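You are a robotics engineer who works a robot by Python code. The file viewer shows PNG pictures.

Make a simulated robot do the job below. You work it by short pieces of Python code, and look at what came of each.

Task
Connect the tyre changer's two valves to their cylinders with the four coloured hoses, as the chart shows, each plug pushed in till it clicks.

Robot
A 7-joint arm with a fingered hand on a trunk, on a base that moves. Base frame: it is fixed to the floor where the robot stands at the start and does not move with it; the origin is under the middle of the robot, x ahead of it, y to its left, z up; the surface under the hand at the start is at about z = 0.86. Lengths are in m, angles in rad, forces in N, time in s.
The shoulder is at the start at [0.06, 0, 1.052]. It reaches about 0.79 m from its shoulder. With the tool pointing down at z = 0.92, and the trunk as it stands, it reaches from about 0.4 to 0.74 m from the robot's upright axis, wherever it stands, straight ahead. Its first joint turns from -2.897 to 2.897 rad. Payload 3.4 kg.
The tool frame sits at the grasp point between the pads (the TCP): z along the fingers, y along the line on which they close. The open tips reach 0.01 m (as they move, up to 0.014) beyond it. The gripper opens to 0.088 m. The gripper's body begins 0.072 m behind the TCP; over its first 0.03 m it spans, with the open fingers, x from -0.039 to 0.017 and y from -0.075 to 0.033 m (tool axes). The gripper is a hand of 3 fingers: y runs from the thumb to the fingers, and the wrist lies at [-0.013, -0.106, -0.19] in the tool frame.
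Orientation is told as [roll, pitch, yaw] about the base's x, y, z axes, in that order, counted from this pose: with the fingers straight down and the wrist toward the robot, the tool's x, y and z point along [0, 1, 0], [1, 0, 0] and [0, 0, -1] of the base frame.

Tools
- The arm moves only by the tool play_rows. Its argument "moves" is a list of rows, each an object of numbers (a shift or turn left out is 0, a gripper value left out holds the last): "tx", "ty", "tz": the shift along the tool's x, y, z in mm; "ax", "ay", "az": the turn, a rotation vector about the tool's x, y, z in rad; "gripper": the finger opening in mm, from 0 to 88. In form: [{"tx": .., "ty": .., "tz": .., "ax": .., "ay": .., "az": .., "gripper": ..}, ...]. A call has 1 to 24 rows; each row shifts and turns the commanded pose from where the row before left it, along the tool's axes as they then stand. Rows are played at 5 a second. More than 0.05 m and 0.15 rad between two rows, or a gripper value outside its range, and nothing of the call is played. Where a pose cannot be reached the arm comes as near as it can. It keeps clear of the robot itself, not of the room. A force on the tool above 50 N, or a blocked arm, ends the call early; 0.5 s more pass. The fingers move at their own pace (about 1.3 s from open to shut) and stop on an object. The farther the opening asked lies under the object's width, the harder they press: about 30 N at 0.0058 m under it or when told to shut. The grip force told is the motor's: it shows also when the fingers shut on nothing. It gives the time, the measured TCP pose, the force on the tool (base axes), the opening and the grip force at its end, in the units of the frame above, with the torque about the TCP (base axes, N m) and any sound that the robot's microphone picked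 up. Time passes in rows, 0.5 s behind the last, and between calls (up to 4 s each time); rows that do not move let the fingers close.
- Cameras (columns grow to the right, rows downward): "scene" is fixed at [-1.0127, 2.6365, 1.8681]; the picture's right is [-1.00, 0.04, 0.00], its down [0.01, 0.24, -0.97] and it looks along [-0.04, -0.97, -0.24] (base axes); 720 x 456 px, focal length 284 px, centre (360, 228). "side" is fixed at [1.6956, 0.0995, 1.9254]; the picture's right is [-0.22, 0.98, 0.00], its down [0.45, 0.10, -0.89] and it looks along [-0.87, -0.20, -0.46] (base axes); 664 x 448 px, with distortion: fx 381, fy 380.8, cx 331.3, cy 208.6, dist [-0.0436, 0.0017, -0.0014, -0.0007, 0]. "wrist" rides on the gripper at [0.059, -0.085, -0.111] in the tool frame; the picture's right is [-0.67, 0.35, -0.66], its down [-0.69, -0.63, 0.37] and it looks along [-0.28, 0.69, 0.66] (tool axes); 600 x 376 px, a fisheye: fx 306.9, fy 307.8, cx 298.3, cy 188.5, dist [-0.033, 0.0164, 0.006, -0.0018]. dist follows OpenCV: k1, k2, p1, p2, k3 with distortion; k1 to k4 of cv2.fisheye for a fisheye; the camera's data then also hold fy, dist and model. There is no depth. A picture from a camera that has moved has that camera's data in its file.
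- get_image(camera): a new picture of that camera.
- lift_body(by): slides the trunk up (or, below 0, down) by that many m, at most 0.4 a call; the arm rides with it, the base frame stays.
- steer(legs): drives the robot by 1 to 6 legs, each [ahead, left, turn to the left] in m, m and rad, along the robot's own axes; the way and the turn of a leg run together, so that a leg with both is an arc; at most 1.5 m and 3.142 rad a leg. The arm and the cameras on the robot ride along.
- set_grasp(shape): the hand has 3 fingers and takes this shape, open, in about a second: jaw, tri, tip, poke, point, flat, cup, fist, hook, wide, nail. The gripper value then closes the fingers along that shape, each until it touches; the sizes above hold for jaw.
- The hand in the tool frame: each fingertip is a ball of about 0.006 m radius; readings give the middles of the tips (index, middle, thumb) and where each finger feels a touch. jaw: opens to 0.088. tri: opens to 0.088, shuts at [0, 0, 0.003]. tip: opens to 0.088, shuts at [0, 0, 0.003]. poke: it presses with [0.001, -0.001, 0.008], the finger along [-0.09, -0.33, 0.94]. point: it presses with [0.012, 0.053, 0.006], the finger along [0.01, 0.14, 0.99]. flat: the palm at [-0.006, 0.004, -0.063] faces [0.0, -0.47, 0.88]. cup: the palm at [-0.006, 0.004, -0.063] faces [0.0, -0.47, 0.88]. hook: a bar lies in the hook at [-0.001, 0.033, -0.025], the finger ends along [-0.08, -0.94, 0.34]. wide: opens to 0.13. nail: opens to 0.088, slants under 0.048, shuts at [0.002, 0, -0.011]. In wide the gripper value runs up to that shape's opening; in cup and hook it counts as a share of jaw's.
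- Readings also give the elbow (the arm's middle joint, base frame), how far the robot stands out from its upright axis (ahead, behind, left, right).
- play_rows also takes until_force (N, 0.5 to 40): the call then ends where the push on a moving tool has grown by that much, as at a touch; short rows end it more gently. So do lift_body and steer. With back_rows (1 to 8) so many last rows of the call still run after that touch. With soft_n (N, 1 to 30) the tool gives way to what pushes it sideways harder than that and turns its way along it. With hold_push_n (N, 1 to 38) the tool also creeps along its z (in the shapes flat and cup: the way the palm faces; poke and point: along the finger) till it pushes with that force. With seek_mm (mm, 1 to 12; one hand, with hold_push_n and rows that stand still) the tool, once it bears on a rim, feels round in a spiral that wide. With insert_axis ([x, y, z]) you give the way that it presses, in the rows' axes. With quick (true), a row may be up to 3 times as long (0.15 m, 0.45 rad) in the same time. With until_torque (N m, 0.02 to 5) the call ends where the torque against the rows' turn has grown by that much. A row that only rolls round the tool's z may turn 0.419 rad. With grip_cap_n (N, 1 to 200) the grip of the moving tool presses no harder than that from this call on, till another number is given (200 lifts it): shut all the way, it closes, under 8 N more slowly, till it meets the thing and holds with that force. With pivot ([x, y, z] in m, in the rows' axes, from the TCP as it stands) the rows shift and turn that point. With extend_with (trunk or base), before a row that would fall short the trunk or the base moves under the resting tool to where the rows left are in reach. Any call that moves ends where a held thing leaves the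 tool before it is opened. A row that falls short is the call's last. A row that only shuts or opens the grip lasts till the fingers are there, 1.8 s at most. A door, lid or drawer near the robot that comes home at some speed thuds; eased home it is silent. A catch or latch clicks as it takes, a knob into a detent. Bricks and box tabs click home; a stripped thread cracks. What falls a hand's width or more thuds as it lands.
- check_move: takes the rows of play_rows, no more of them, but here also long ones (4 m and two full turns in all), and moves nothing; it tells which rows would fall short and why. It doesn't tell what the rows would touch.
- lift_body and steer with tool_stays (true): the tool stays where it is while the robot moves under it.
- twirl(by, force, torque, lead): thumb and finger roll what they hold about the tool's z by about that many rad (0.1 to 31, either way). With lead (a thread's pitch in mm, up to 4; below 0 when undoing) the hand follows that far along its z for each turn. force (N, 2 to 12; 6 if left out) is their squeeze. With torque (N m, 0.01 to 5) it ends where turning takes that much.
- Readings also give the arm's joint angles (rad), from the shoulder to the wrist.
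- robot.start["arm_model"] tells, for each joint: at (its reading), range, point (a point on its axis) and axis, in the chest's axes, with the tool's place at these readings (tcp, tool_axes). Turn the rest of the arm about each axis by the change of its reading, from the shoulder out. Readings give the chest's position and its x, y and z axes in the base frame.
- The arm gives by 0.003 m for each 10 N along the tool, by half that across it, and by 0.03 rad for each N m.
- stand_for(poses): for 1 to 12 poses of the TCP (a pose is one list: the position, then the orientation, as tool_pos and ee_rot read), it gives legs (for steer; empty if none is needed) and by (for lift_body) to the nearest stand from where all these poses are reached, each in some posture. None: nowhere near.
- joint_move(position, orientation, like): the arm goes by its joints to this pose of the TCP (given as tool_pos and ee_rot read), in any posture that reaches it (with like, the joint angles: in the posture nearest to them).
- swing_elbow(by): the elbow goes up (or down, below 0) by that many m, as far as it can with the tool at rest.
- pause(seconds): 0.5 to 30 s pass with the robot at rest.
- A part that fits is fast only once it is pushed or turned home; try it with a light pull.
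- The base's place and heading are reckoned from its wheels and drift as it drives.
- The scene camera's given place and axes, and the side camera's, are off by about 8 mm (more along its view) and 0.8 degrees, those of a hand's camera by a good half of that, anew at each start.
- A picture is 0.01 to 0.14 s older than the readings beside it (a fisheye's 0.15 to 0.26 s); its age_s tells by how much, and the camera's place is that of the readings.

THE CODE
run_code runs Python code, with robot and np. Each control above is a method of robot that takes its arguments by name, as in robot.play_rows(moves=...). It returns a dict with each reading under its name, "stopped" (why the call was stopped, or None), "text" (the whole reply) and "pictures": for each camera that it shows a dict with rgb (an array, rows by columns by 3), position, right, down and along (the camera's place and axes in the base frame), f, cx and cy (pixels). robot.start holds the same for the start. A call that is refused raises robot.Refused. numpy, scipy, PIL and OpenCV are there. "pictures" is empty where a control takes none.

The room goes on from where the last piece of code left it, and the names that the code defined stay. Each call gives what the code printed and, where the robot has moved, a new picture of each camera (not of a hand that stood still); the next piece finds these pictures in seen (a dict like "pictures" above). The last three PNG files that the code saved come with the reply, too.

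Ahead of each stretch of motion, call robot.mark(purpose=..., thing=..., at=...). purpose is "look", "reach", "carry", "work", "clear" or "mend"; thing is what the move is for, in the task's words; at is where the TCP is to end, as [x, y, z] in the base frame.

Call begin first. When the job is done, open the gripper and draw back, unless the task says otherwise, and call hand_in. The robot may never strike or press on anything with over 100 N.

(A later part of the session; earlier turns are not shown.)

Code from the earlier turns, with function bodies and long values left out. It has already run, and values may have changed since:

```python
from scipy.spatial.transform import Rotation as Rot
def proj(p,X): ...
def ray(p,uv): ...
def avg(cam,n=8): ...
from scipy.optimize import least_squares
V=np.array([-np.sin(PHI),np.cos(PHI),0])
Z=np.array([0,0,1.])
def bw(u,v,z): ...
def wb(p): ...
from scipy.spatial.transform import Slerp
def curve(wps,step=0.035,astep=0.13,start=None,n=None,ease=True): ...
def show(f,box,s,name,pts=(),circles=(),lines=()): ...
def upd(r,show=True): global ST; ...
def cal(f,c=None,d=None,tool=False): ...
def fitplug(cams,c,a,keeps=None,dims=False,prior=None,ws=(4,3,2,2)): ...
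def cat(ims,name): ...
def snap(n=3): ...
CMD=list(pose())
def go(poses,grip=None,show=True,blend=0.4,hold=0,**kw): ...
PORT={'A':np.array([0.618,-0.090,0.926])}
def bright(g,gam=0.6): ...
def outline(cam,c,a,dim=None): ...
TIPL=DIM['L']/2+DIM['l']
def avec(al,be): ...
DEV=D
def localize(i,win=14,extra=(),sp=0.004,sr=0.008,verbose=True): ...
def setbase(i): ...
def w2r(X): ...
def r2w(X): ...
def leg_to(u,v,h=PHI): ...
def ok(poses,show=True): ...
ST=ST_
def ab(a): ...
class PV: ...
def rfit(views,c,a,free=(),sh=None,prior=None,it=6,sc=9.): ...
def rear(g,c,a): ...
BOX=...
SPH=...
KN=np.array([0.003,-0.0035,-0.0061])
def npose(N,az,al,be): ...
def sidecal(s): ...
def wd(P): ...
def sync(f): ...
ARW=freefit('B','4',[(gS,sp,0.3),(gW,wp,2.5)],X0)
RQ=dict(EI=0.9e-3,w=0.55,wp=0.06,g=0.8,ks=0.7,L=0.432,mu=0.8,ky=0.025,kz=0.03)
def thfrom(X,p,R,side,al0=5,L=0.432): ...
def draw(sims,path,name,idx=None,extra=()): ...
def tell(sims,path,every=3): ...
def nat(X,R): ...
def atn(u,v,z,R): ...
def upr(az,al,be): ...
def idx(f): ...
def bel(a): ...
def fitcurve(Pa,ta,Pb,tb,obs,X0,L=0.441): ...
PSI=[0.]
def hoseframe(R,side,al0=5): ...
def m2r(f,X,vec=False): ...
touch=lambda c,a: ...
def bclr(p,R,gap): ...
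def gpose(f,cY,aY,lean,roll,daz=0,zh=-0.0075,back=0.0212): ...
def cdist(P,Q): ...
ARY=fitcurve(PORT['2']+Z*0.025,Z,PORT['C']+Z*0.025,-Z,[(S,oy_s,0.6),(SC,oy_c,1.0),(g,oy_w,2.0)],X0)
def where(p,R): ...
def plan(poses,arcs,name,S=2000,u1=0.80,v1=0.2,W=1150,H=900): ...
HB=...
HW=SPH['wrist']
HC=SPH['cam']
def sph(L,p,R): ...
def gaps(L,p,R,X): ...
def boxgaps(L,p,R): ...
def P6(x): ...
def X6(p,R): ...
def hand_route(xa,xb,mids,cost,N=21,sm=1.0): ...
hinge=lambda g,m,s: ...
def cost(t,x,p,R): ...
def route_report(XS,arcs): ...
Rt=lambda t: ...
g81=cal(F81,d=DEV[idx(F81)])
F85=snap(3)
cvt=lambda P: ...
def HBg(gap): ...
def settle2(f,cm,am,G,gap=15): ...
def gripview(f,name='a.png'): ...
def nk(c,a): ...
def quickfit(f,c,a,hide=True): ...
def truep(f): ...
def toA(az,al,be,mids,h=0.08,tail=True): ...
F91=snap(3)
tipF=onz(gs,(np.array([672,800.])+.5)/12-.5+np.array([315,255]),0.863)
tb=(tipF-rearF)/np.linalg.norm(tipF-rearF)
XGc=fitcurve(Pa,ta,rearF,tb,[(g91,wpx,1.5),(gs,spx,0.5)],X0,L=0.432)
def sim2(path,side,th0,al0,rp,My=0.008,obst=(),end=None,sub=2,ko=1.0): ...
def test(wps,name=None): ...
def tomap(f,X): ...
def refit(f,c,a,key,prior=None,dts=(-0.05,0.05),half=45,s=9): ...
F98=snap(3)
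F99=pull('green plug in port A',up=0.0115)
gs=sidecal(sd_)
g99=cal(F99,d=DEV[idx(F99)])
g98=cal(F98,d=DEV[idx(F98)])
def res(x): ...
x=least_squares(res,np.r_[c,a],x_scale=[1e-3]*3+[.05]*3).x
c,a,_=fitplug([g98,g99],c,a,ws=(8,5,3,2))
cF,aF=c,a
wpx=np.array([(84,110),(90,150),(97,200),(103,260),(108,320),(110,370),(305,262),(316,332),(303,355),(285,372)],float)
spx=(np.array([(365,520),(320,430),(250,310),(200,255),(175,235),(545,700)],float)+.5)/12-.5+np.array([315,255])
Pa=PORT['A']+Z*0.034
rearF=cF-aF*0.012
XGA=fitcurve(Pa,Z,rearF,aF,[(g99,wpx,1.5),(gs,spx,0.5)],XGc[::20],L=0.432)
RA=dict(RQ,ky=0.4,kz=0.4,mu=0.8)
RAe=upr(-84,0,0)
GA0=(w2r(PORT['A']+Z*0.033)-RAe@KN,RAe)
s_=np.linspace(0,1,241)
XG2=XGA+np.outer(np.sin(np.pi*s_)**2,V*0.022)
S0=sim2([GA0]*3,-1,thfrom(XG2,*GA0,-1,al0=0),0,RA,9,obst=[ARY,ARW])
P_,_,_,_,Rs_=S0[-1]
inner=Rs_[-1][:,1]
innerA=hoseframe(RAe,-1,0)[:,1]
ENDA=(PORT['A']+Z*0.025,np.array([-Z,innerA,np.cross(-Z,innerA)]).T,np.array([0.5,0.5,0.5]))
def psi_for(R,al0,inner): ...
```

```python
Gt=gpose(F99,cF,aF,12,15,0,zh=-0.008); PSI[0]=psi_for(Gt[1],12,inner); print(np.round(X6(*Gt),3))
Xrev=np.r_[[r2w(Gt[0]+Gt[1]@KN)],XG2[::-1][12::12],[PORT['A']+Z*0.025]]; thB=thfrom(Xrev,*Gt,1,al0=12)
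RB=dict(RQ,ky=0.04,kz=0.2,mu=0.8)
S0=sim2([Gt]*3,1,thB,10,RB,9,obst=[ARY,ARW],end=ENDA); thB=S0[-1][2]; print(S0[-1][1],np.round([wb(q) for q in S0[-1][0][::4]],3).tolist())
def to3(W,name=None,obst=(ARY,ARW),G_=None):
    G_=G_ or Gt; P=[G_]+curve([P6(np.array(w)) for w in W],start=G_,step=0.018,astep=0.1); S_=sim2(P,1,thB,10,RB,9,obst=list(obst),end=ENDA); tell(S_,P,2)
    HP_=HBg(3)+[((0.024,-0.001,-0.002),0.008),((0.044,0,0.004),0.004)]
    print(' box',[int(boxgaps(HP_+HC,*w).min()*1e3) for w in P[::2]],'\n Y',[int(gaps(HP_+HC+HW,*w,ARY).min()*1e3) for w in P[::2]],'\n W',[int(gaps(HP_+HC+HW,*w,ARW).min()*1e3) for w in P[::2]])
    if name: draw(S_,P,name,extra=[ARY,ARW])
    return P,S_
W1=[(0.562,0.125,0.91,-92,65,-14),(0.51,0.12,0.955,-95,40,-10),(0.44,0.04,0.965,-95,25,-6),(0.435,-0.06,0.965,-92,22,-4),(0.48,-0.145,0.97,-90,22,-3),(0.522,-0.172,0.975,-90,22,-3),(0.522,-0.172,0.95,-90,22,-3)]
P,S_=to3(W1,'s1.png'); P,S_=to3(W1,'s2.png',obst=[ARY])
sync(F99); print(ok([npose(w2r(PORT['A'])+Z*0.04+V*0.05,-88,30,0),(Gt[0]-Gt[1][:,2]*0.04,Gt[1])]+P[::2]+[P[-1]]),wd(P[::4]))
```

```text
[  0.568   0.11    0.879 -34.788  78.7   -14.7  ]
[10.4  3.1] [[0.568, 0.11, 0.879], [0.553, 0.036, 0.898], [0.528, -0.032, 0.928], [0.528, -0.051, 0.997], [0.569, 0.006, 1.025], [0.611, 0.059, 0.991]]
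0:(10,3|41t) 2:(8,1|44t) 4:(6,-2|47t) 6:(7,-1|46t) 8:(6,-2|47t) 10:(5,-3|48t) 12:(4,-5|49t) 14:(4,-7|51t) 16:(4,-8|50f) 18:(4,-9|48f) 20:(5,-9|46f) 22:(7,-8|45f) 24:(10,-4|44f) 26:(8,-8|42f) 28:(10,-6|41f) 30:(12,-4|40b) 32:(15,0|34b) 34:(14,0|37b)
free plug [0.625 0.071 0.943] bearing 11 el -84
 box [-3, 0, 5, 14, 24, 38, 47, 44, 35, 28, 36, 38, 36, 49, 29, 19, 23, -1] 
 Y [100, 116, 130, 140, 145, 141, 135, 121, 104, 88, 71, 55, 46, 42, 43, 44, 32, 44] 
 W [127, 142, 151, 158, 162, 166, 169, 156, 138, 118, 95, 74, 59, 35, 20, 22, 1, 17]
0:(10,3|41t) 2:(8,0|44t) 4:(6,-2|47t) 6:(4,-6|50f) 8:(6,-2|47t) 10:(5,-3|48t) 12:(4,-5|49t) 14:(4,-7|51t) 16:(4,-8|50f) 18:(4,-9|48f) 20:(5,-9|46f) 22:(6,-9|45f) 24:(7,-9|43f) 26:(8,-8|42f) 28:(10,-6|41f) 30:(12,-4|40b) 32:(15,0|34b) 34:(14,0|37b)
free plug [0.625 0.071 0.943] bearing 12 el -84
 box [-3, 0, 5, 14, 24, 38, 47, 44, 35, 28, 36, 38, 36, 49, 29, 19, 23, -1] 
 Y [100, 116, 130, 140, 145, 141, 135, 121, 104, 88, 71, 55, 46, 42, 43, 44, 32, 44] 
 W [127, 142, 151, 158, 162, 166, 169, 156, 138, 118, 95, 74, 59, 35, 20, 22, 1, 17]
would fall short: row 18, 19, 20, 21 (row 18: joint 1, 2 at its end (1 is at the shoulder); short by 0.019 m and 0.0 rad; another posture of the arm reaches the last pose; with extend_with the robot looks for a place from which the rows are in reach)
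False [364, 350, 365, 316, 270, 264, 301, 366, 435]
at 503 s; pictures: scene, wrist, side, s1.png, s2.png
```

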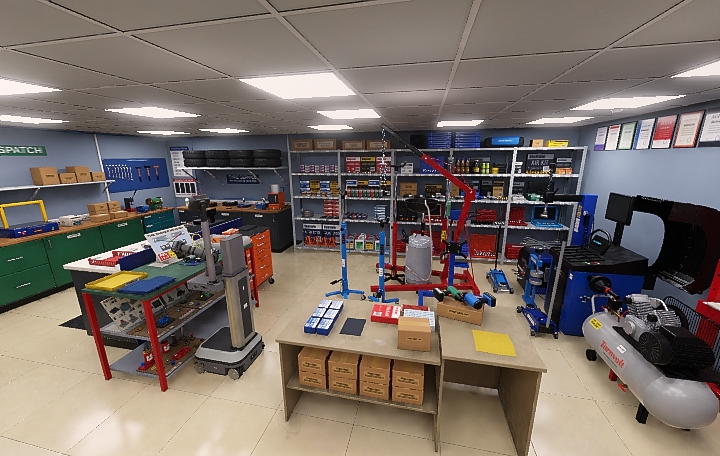

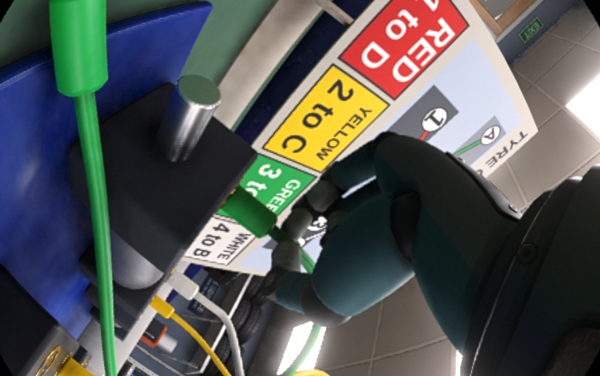

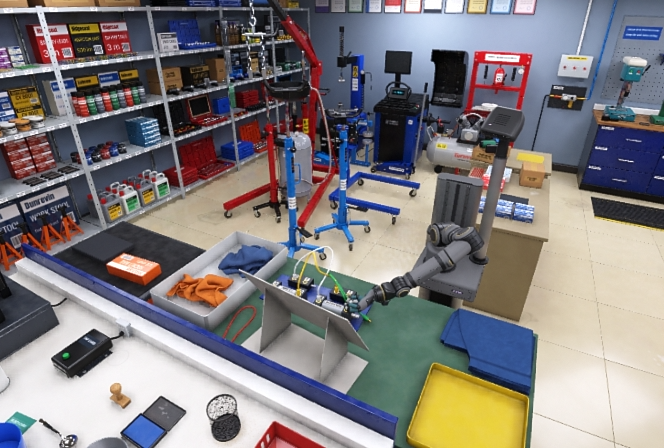

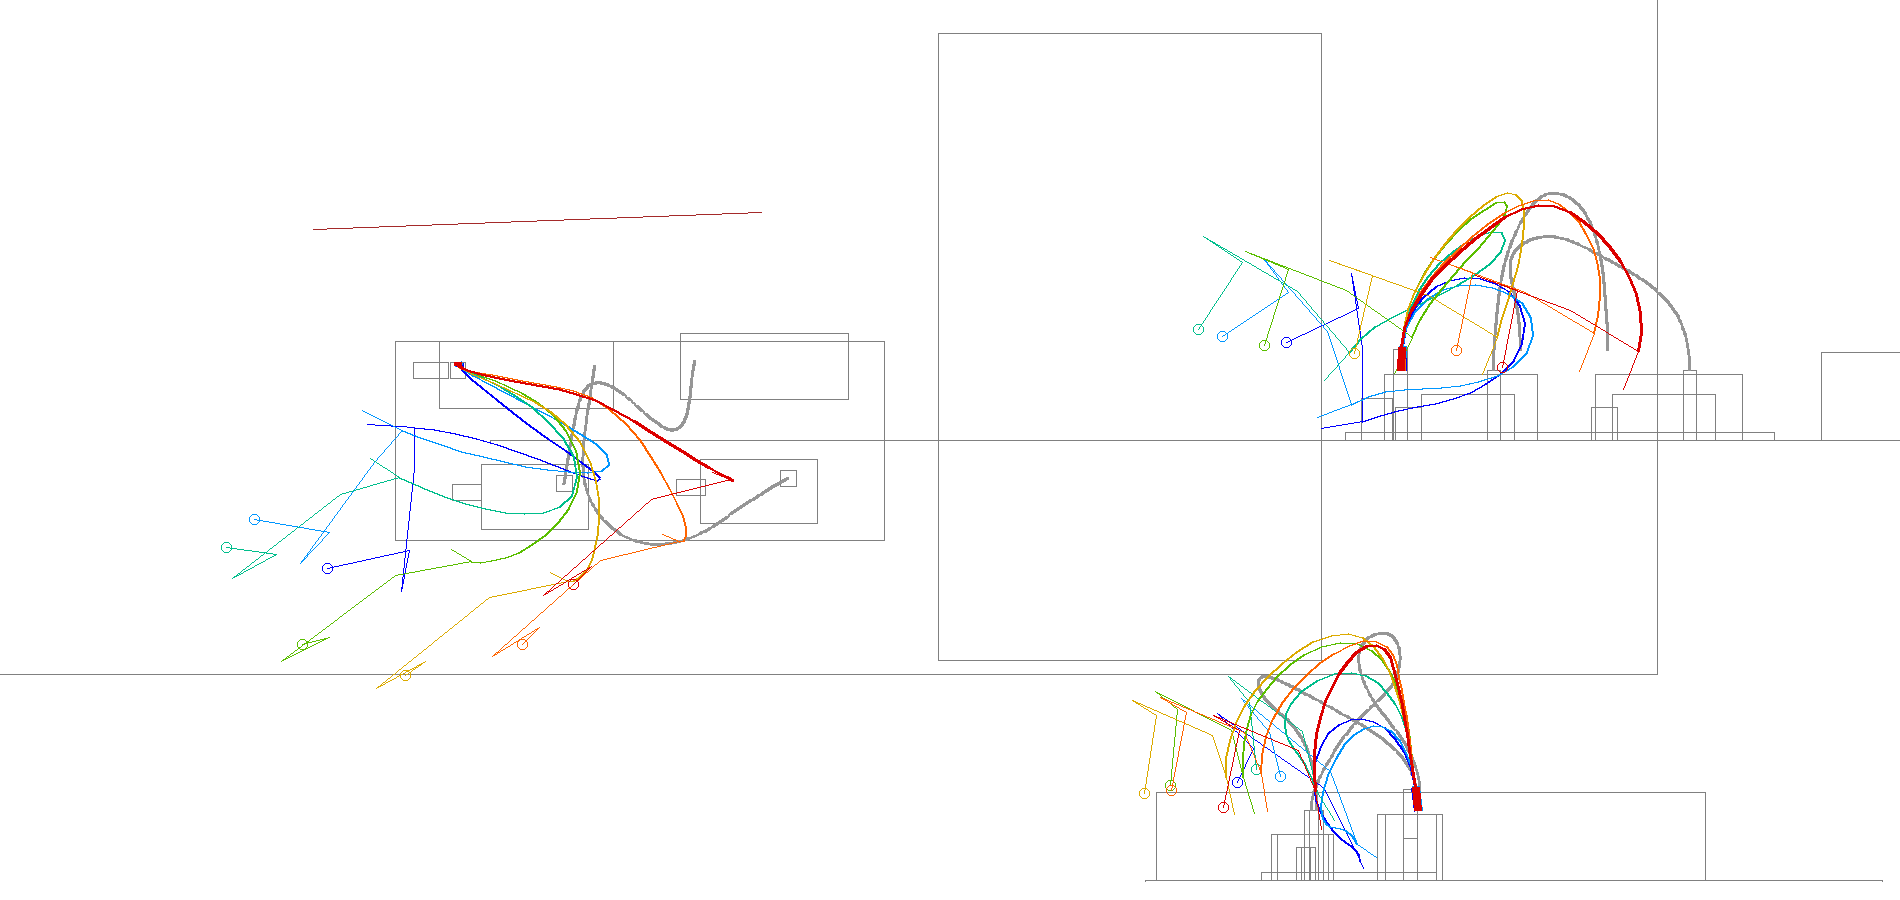

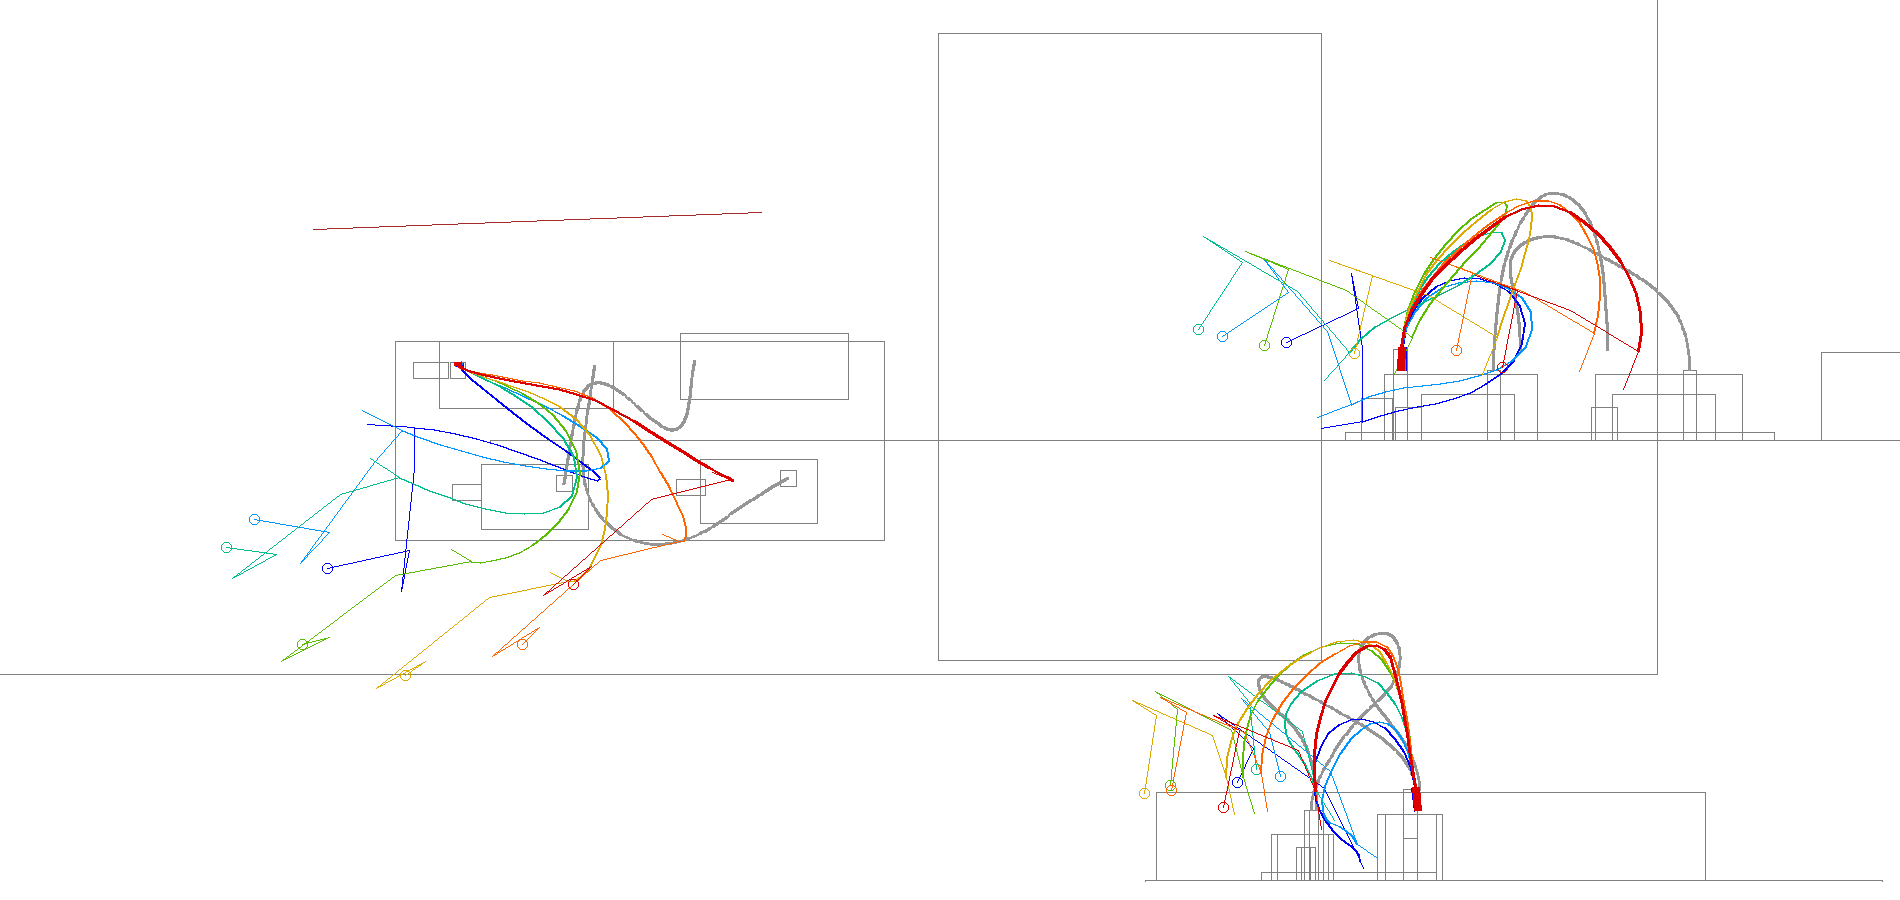

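```python
p,R=CMD; p=F99['tp']; R=F99['tR']; sync(F99)
p1=p-Z*0.002; bk=-R[:,2]*[1,1,0]; bk/=np.linalg.norm(bk)
Hv=(Gt[0]-Gt[1][:,2]*0.034,Gt[1]); slr=Slerp([0,1],Rot.from_matrix([R,Gt[1]]))
W=[(p1+bk*0.03+Z*0.002,slr(0.05).as_matrix()),atn(0.595,0.125,0.955,slr(0.5).as_matrix()),Hv]
PP=[(p1,R),(p1,R)]+curve(W,start=(p1,R),step=0.02,astep=0.13); print(len(PP),ok(PP),np.round(X6(*Hv),3))
print([int(boxgaps(HBg(20)+HC,*w).min()*1e3) for w in PP],[int(gaps(HBg(20)+HC+HW,*w,XGA[25:]).min()*1e3) for w in PP])
s=robot.stand_for(poses=[list(w[0])+list(Rot.from_matrix(w[1]@np.array([[0,1,0],[1,0,0],[0,0,-1.]]).T).as_euler('xyz')) for w in [Hv]+P[::4]]); print(s.get('legs'),s.get('by'),leg_to(-0.06,0.08))
```

```text
14 True [  0.559   0.116   0.911 -34.788  78.7   -14.7  ]
[5, 5, 6, 19, 30, 38, 43, 44, 42, 39, 36, 30, 25, 24] [36, 36, 40, 52, 61, 69, 71, 70, 66, 60, 52, 42, 33, 29]
[] 0.0 [-0.1031877371729228, -0.21985812773382152, 0.009718868671520997]
at 503 s; pictures: scene, wrist, side
```

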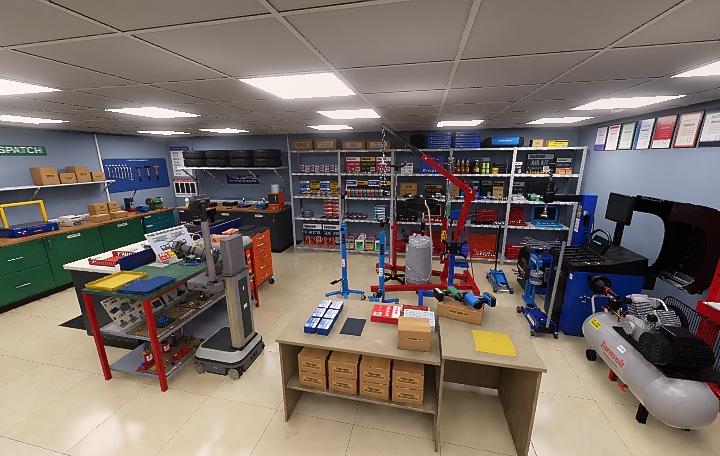

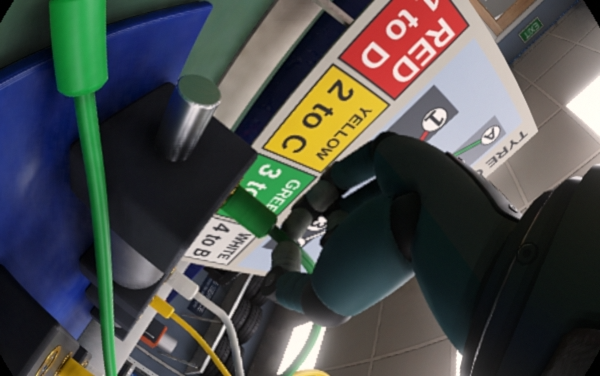

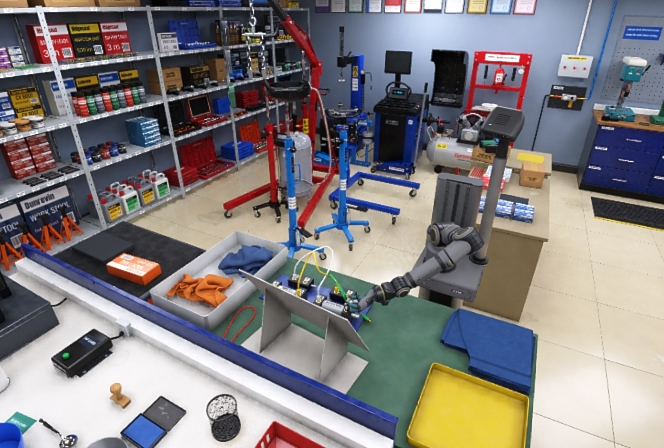

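```python
robot.mark(purpose='clear',thing='green hose at port A',at=[float(x) for x in W[0][0]])
r=go(PP[:5],grip=[0,20,20,20,20],show=False,until_force=4); print(r['stopped'],r['contact_force'])
if not r['stopped']:
    robot.mark(purpose='reach',thing='green hose, second plug',at=[float(x) for x in Gt[0]])
    r=go(PP[5:],grip=15,show=False); print(r['stopped'],r['contact_force'])
    F100=snap(2); localize(idx(F100))
    r=upd(robot.steer(legs=[leg_to(-0.06,0.08)],tool_stays=True),False); print(r['stopped'],ST['robot x, y, heading'],ST['joint angles'],ST['contact_force'])
    F101=snap(3); sync(F101); localize(idx(F101),sp=0.008,sr=0.015)
    cat([show(cal(F101,d=DEV[idx(F101)]),(0,0,600,376),2,None,pts=[cF,cF+aF*TIPL,PORT['A']])],'a.png')
```

```text
at [ 0.6241 -0.0627  0.9635] off mm [ 1.7 -2.   1.7] rot [-0.003 -0.002 -0.001]
None [-0.1, -0.5, 0.2]
at [ 0.5774 -0.0361  0.9083] off mm [ 0.7 -1.3  1.7] rot [-0.002 -0.    -0.005]
None [-0.3, -0.3, -1.1]
localized 255 inl 250 med px 0.16 dev [-4.4  0.4 -0.   1.9  2.3  5. ] sd [0.3 0.3 0.3 0.7 1.2 1.6] extra []
None [-0.0378, 0.0991, -0.257] [2.354, -0.752, 2.295, 1.782, -1.011, -0.176, 1.326] [-0.3, 0.5, -0.3]
localized 250 inl 245 med px 0.17 dev [-0.2  0.4 -0.1  1.7  3.3  5. ] sd [0.4 0.3 0.3 0.7 1.2 1.6] extra []
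at 517 s; pictures: scene, wrist, side, a.png
```

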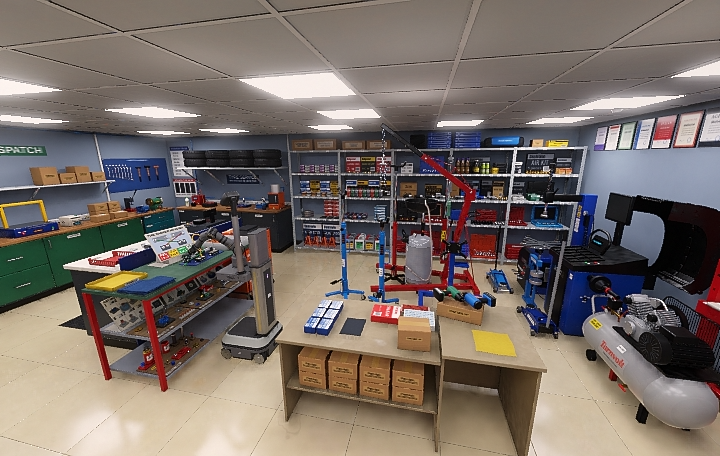

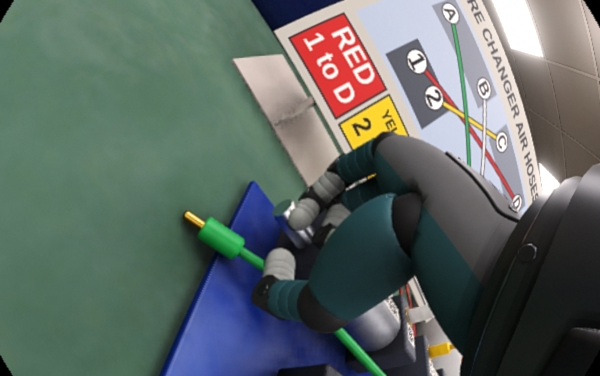

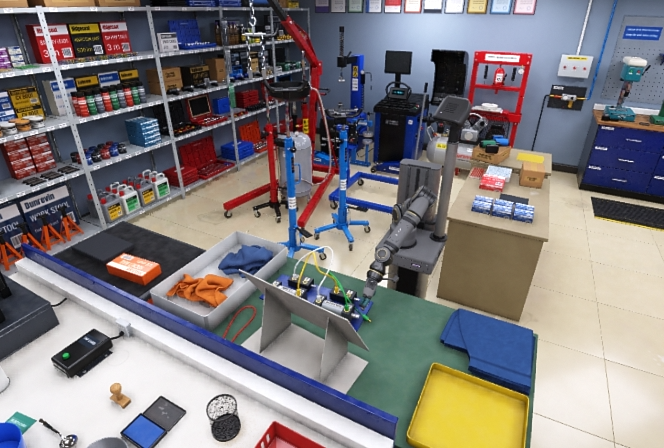

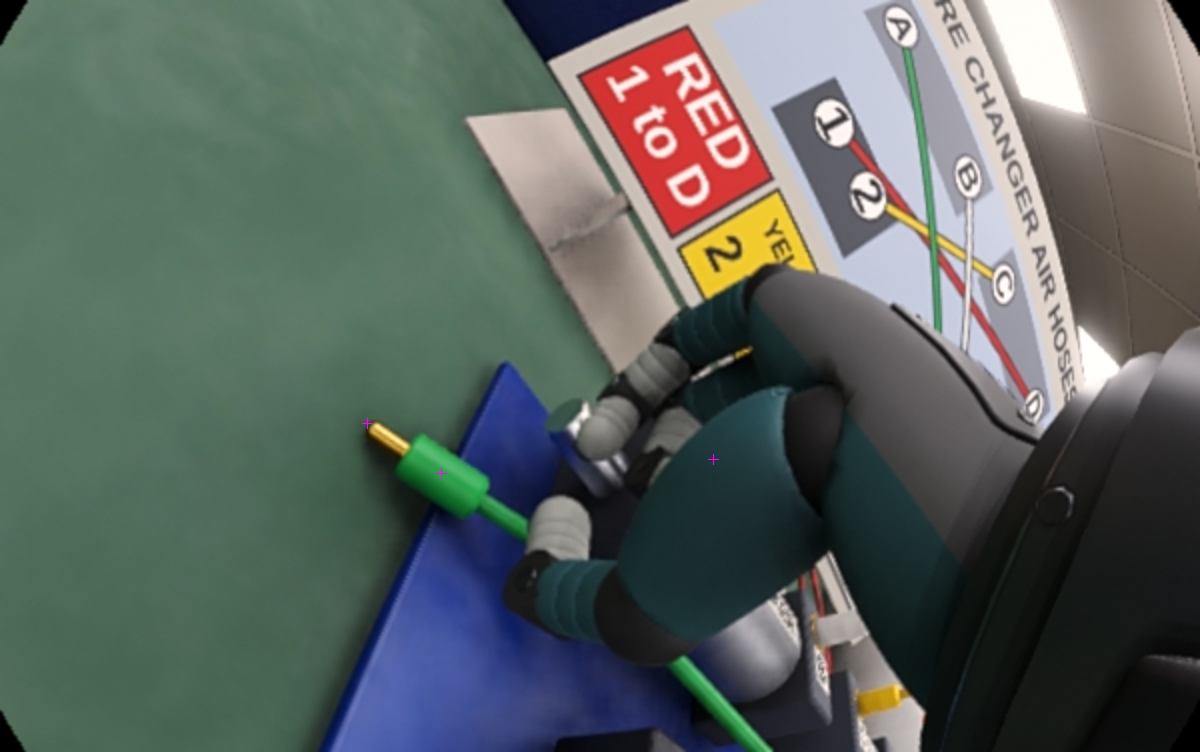

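```python
setbase(idx(F101)); g101=cal(F101,d=DEV[idx(F101)]); g100=cal(F100,d=DEV[idx(F100)])
c,a,_=fitplug([g101,g99,g98],cF,aF,ws=(4,3,2,2)); print(np.round(wb(c),4),bel(a))
c2,a2,_=fitplug([g101],c,a,ws=(2,2))
for k in range(2):
    v=PV(g101,c2,a2,hide=rear(g101,c2,a2),sig=0.6,gam=1.3); c2,a2,sh,sd,rms=rfit([v],c2,a2,it=6)
print(np.round(wb(c2),4),bel(a2),'tip z %.4f'%(c2+a2*TIPL)[2],rms,np.round(wb(c-a*0.021),4),np.round(wb(c2-a2*0.021),4))
cF2,aF2=(c+c2)/2,(a+a2)/np.linalg.norm(a+a2)
Gt=gpose(F101,cF2,aF2,12,15,0,zh=-0.0078)
W1=[(0.562,0.125,0.91,-92,65,-14),(0.51,0.12,0.955,-95,40,-10),(0.44,0.04,0.965,-95,25,-6),(0.435,-0.06,0.965,-92,22,-4),(0.48,-0.145,0.97,-90,22,-3),(0.522,-0.172,0.975,-90,22,-3),(0.522,-0.172,0.93,-90,22,-3)]
P=[Gt]+curve([P6(np.array(w)) for w in W1],start=Gt,step=0.03); print(ok(P),wd(P[::3]))
```

```text
fit n [57, 31, 32] rms px 0.44 sd mm/mrad [ 0.1  0.1  0.1  8.7 11.8]
[0.5712 0.1292 0.8732] [ 91.1 -22.5]
fit n [57] rms px 0.3 sd mm/mrad [ 0.5  0.4  0.6 45.  48.2]
[0.5691 0.1296 0.8748] [ 88.9 -24.8] tip z 0.8643 2.5392106151373235 [0.5716 0.1097 0.8812] [0.5687 0.1105 0.8836]
True [425, 451, 499, 470, 402, 348, 348, 403, 431]
at 517 s; pictures: scene, wrist, side
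```

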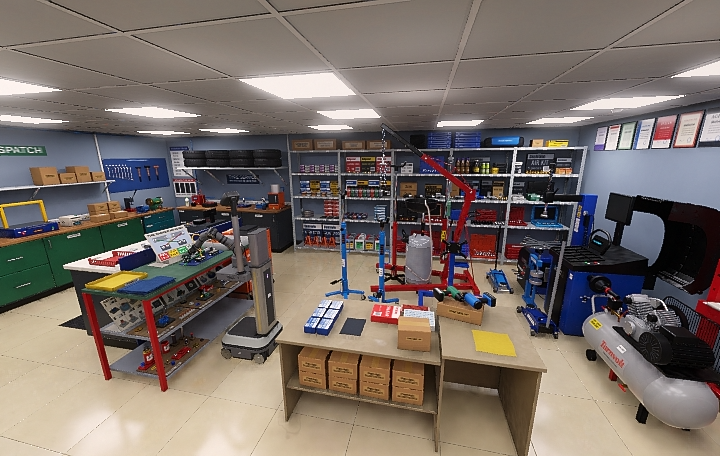

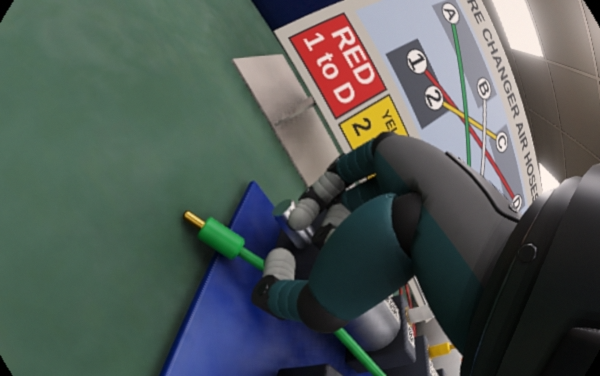

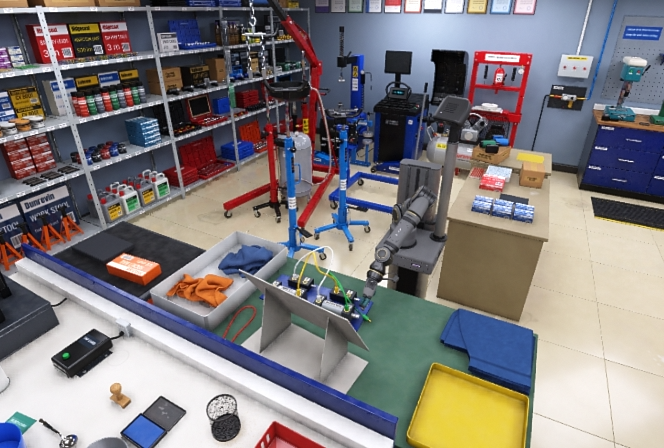

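```python
cF2,aF2=c,a
Gt=gpose(F101,cF2,aF2,12,15,0,zh=-0.0073,back=0.0205); Gt=(Gt[0]+Gt[1][:,1]*0.0008,Gt[1])
robot.mark(purpose='reach',thing='green hose, second plug',at=[float(x) for x in Gt[0]])
F102=settle2(F101,cF2,aF2,Gt)
t_=truep(F102); cc,aa=t_[1].T@(cF2-t_[0]),t_[1].T@aF2; print('by map',nk(cc,aa),ab(aa),np.round(cc*1e3,1),'by fit',nk(*F102['plug']))
```

```text
rows 6 [27, 22, 17, 14, 10, 8]
at [ 0.5793 -0.0407  0.8859] off mm [-3.4  2.7 11. ] rot [-0.001  0.002 -0.003]
stopped in row 5: the force on the tool changed by as much as was asked; the commanded pose now lies on the row's line, as far along as the tool got [-1.0, 0.4, 0.7]
fit n [28] rms px 0.08 sd mm/mrad [  3.4   4.7   6.9 383.2 629.4]
[-35.3 168.8 256.3] [ 8.1 -3.9] at nails [  2.5 166.2 261.7] rms 3.1
by map (array([ 2.5, -1.2,  5.4]), -4.27) [11.4 -3.3] [23.2 -2.4  9.6] by fit (array([  2.5, 166.2, 261.7]), -31.75)
at 519 s; pictures: scene, wrist, side, a.png
```

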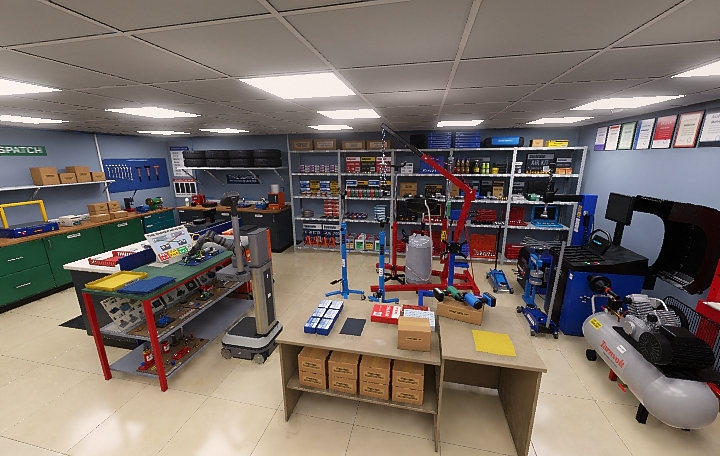

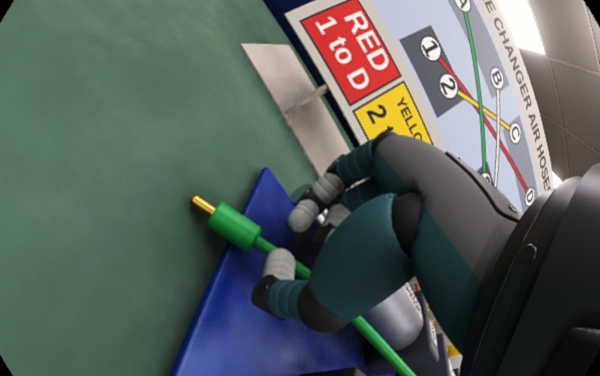

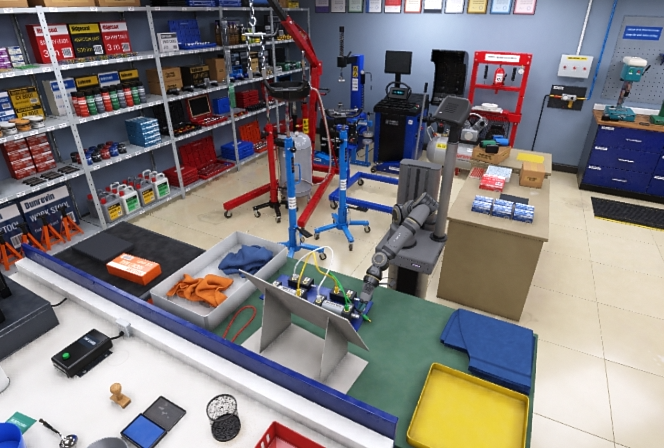

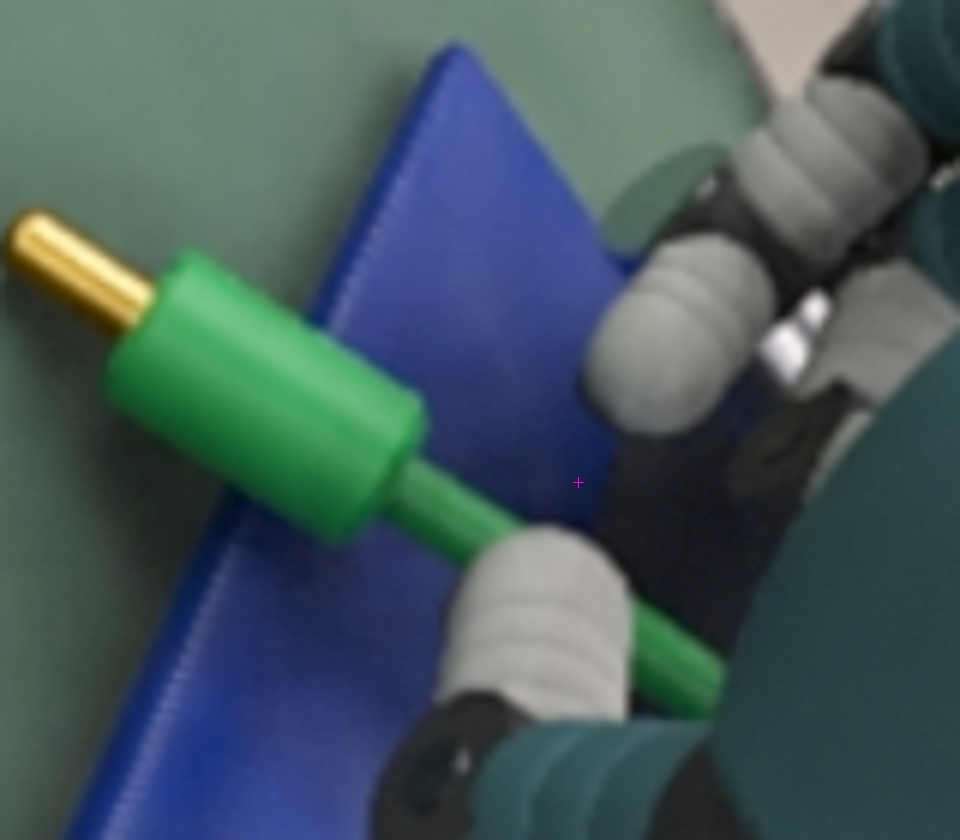

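```python
print(ST['text'])
t_=truep(F102); 
for nm,x in (('idx tip',(0.002,0.0135,-0.0105)),('idx pip',(0.004,0.031,-0.036)),('mid tip',(-0.008,-0.003,-0.04)),('mid dip',(-0.009,0.012,-0.03)),('mid pip',(-0.012,0.032,-0.04)),('mid mcp',(-0.012,0.022,-0.07)),('ring',(-0.02,0.03,-0.05))): print(nm,np.round(wb(t_[0]+t_[1]@np.array(x)),4))
def boxlines(b):
    bu,bv,bz=BOX[b]; C=lambda i,j,k: bw(bu[i],bv[j],bz[k]); E=[((0,0,1),(0,1,1)),((0,1,1),(1,1,1)),((1,1,1),(1,0,1)),((0,1,0),(0,1,1)),((1,1,0),(1,1,1))]
    return [[C(*p_)+(C(*q_)-C(*p_))*t for t in np.linspace(0,1,12)] for p_,q_ in E]
cat([show(bright(cal(f_,d=DEV[idx(f_)]),0.6),bx,4,None,lines=boxlines('cAB')+boxlines('rAB')) for f_,bx in ((F91,(0,30,220,260)),(F99,(50,50,280,290)))],'a.png')
sd_=avg('side',10); gs=sidecal(sd_); cat([show(bright(gs,0.7),(335,275,390,330),16,None)],'b.png')
```

```text
time_s: 519.0
tool_pos: [0.581, -0.0402, 0.8857]
ee_rot: [-0.194, -0.255, -0.199]
contact_force: [-1.0, 0.4, 0.7]
moment: [-0.02, -0.02, -0.03]
finger_gap: 0.0147
grasp_force: 0.0
shape: nail
fingertips: [[0.0019, 0.0129, -0.0097], [-0.0083, -0.0025, -0.0388], [0.0026, -0.0143, -0.0113]]
touch: [[0.0005, 0.0304, -0.0156], -, -]
joint angles: [2.358, -0.869, 2.243, 1.742, -0.977, -0.26, 1.375]
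elbow: [0.2201, 0.1664, 1.2026]
joints allow a turn about the tool's z of: [1.92, -1.745]
trunk travel left (down, up): [-0.524, 0.066]
robot x, y, heading: [-0.0378, 0.0992, -0.257]
stands out: [0.672, 0.274, 0.282, 0.263]
chest position: [-0.0364, 0.0996, 1.0504]
chest axes: [[0.9671, -0.2546, 0.0002], [0.2546, 0.9671, -0.0008], [0.0, 0.0008, 1.0]]
stopped in row 5: the force on the tool changed by as much as was asked; the commanded pose now lies on the row's line, as far along as the tool got
idx tip [0.5816 0.1128 0.9002]
idx pip [0.5919 0.1202 0.9285]
mid tip [0.5582 0.1071 0.9259]
mid dip [0.5753 0.1053 0.9203]
mid pip [0.592  0.1053 0.9354]
mid mcp [0.5746 0.1099 0.9614]
ring [0.5876 0.099  0.9459]
at 519 s; pictures: a.png, b.png
```

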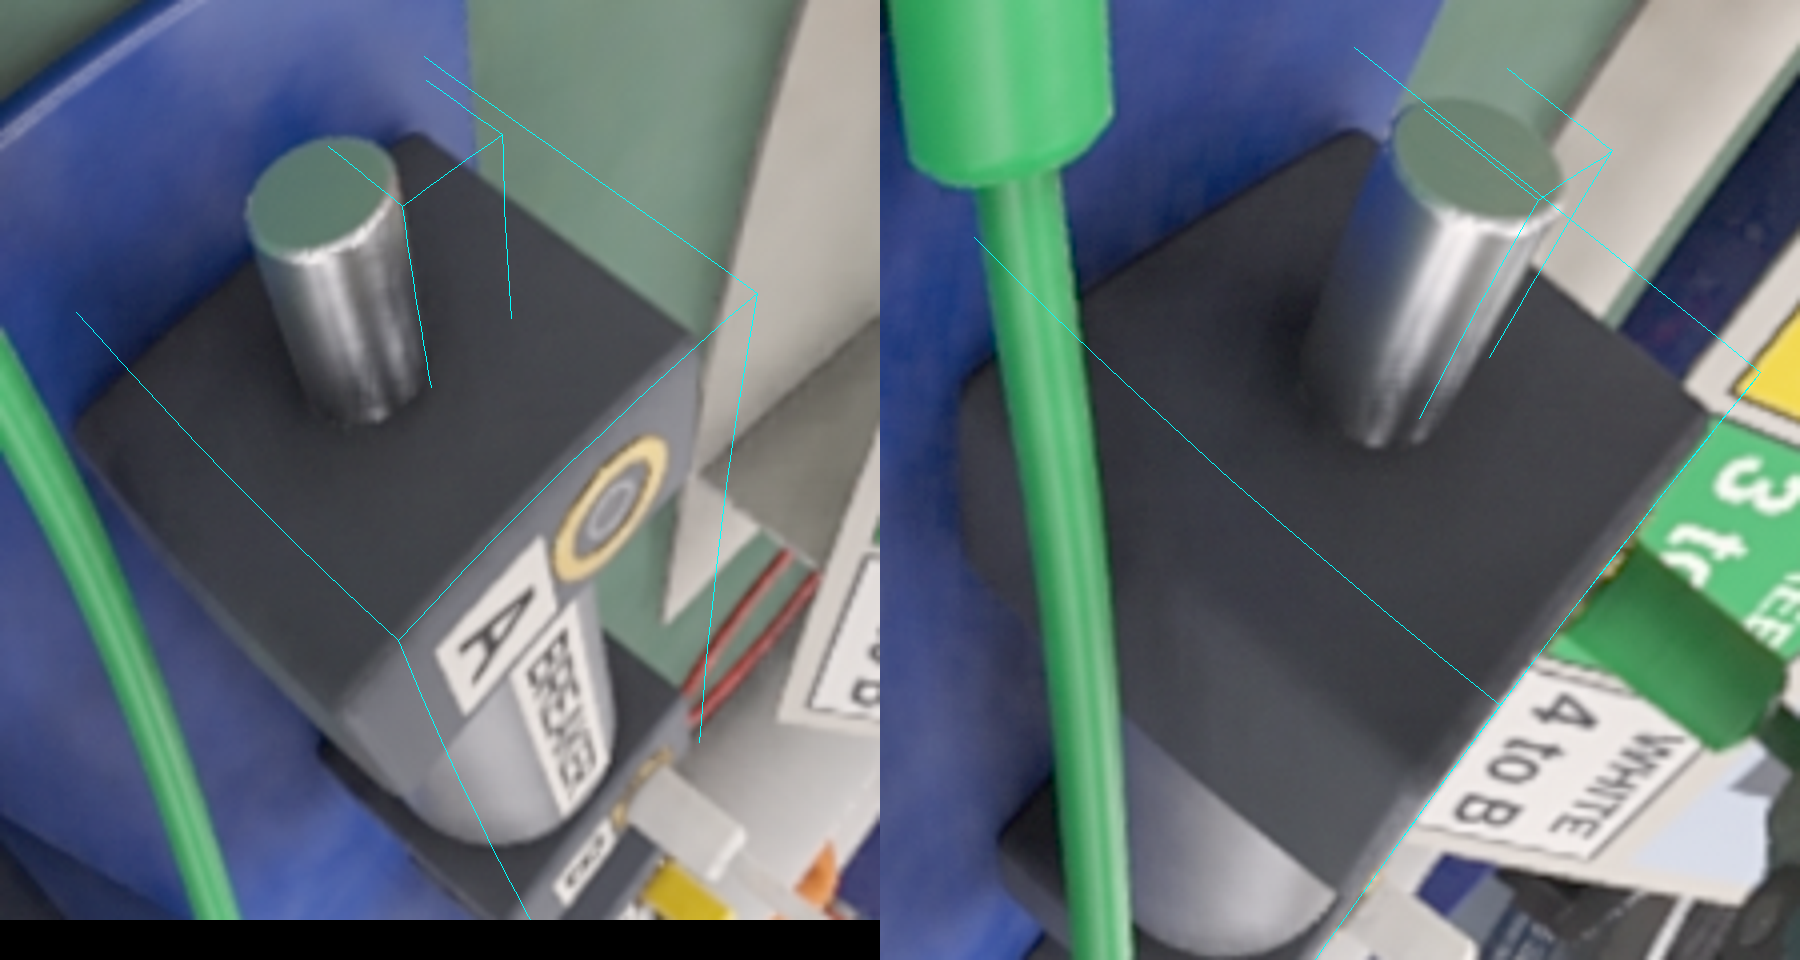

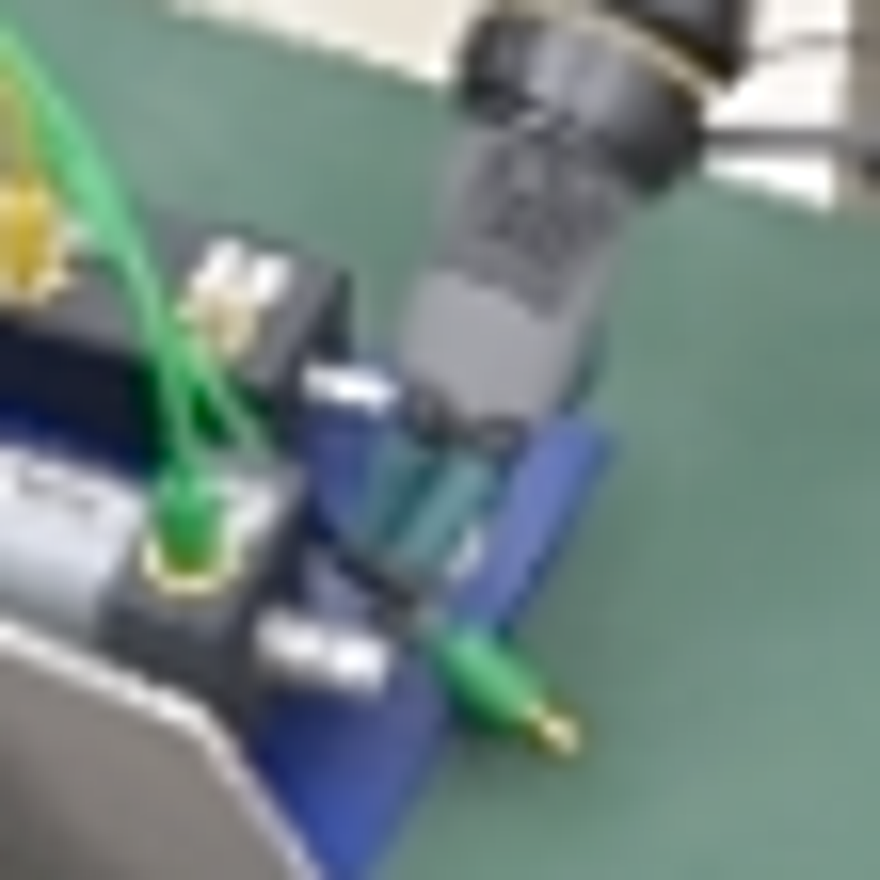

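```python
g91=cal(F91,d=DEV[idx(F91)]); g85=cal(F85,d=DEV[idx(F85)])
def tri2(obs):
    A=np.zeros((3,3)); b=np.zeros(3)
    for g_,q in obs:
        d=ray(g_,np.array(q,float)); M=np.eye(3)-np.outer(d,d); A+=M; b+=M@g_['position']
    X=np.linalg.solve(A,b); return X,[round(float(np.linalg.norm(proj(g_,X)-q)),1) for g_,q in obs]
X,e=tri2([(g91,(323/4,30+195/4)),(g99,(50+(1478-880)/4,50+158/4)),(g81,(218,270)),(g101,(286,208))]); print('rod end',np.round(wb(X),4),e,'radius %.1f'%(np.linalg.norm(X-g91['position'])*20/307*1e3))
X,e=tri2([(g91,(345/4,30+710/4)),(g99,(50+(1405-880)/4,50+790/4))]); print('head corner',np.round(wb(X),4),e)
print('touch',np.round(wb(t_[0]+t_[1]@np.array([0.0005,0.0304,-0.0156])),4))
```

```text
rod end [0.6055 0.1146 0.898 ] [1.0, 2.1, 0.5, 2.8] radius 8.5
head corner [0.5767 0.0812 0.9249] [0.4, 0.5]
touch [0.5966 0.1132 0.9096]
at 519 s; pictures: none, as the robot has not moved
```

```python
BOX['rAB']=((0.597,0.614),(0.08,0.115),(0.8895,0.9065)); BOX['cAB']=((0.576,0.638),(-0.068,0.083),(0.86,0.927)); BOX['cCD']=((0.584,0.647),(-0.278,-0.128),(0.86,0.927))
def HBg(gap):
    o=gap/2000
    return [((0.002,0.0058+o,-0.0105),0.0058),((0.002,0.0165+o*.9,-0.019),0.008),((0.003,0.0235+o*.8,-0.028),0.0085),((0.004,0.027+o*.7,-0.038),0.009),((0.004,0.028+o*.4,-0.052),0.010),((0.002,-0.0065-o,-0.012),0.006),((0.002,-0.02-o,-0.018),0.008),
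    ((-0.010,0.030,-0.042),0.010),((-0.008,0.014,-0.034),0.008),((-0.004,0.022,-0.068),0.018)]+SPH['body']+SPH['thumb']
def rodgap(L,p,R):
    C,r=sph(L,p,R); Q=np.array([wb(c) for c in C]); rho=np.hypot(Q[:,0]-0.6055,Q[:,2]-0.898)-0.0085; ax=Q[:,1]-0.115; return np.hypot(np.maximum(rho,0),np.maximum(ax,0))-r
rsave=BOX.pop('rAB'); setbase(idx(F102)); print('now',np.round(rodgap(HBg(15),F102['tp'],F102['tR'])*1e3,1)[:5])
for lean in (12,4):
  for roll in (15,22):
    for daz in (0,12,20):
        G_=gpose(F102,cF2,aF2,lean,roll,daz,zh=-0.0073,back=0.0205); print(lean,roll,daz,'rod',np.round(np.min([rodgap(HBg(12),G_[0]-G_[1][:,2]*h,G_[1]) for h in (0,0.005,0.01)],0)*1e3,1)[[0,1,2,3,7]],'box',np.round(boxgaps(HBg(12)+HC,*G_)*1e3).astype(int))
BOX['rAB']=rsave
```

```text
now [ 9.8  3.7  8.2 17.1 30.1]
12 15 0 rod [11.5 -0.6 -2.1  5.1  9.7] box [ 12  21  25  27  28   7   7  13  14  19  19  32  51  13  28  72  89 102]
12 15 12 rod [12.   0.6  1.   8.1  9.5] box [ 12  21  29  31  32   7   7  17  16  20  17  27  44  13  21  72  89 102]
12 15 20 rod [12.6  2.4  3.8 10.5  9.6] box [12 21 30 34 34  7  7 20 17 20 16 24 38 13 17 70 89 96]
12 22 0 rod [12.3  1.6  2.1  9.8 14.3] box [13 22 25 27 29  6  4 13 14 20 22 25 43  8 23 57 71 84]
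12 22 12 rod [12.7  2.8  4.5 12.2 14. ] box [13 23 29 31 31  6  4 16 15 19 19 18 33  8 15 57 71 84]
12 22 20 rod [13.1  4.2  6.7 14.2 14. ] box [13 23 31 33 32  6  4 18 16 19 17 15 26  8 10 57 71 84]
4 15 0 rod [11.6 -0.4 -1.   6.3 10. ] box [12 20 28 32 35  7  7 19 19 26 26 37 56 12 30 61 77 94]
4 15 12 rod [12.4  1.9  3.6 10.6 10.4] box [12 20 29 36 38  7  7 23 20 27 24 30 48 12 24 61 77 94]
4 15 20 rod [13.2  4.2  6.7 13.6 11.2] box [12 20 29 38 40  7  7 26 21 28 23 26 43 12 19 61 77 94]
4 22 0 rod [12.4  1.7  2.9 10.7 14.5] box [13 22 29 33 36  6  4 19 19 27 28 29 48  8 25 47 61 76]
4 22 12 rod [12.9  4.   6.7 14.4 15. ] box [13 22 31 36 38  6  4 22 19 27 26 21 39  8 18 47 61 76]
4 22 20 rod [13.5  6.   9.4 16.9 15.6] box [13 22 31 38 38  6  4 24 20 26 24 17 31  8 13 47 61 76]
at 519 s; pictures: none, as the robot has not moved
```

```python
sync(F102); Gt=gpose(F102,cF2,aF2,8,22,20,zh=-0.0073,back=0.0208); Gt=(Gt[0]-Gt[1][:,1]*0.0008,Gt[1]); slr=Slerp([0,1],Rot.from_matrix([CMD[1],Gt[1]]))
N0=CMD[0]+CMD[1]@KN; N1=Gt[0]+Gt[1]@KN-Gt[1][:,2]*0.011
PP=[nat(N0+(N1-N0)*t,slr(t).as_matrix()) for t in (0.2,0.5,0.8,1)]+[(Gt[0]-Gt[1][:,2]*h,Gt[1]) for h in (0.006,0.002,0)]
print(ok(PP),[round(rodgap(HBg(12),*w).min()*1e3,1) for w in PP])
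r=go(PP,grip=12,until_force=3,show=False); print(r['stopped'],r['contact_force'],[x for x in r['text'].split('\n') if x.startswith('touch')])
F103=snap(3); t_=truep(F103); cc,aa=t_[1].T@(cF2-t_[0]),t_[1].T@aF2; print('by map',nk(cc,aa),ab(aa),np.round(cc*1e3,1)); quickfit(F103,cc,aa,hide=False); gripview(F103)
```

```text
True [np.float64(5.7), np.float64(7.8), np.float64(10.3), np.float64(12.1), np.float64(8.7), np.float64(6.5), np.float64(5.5)]
at [ 0.5824 -0.0414  0.8757] off mm [0.1 1.6 2.1] rot [ 0.005 -0.001  0.   ]
None [0.0, 1.0, 0.6] []
by map (array([ 2.5,  0.7, -6.1]), 4.32) [15.8 13.5] [22.   5.5 -0.6]
fit n [47] rms px 0.37 sd mm/mrad [ 0.2  0.6  0.7 18.5 20.7]
plug [22.4  5.6 -1.2] [19.7 13.7] (array([ 2.5,  0.5, -8.4]), 5.57) rms 2.3
at 522 s; pictures: scene, wrist, side, a.png
```

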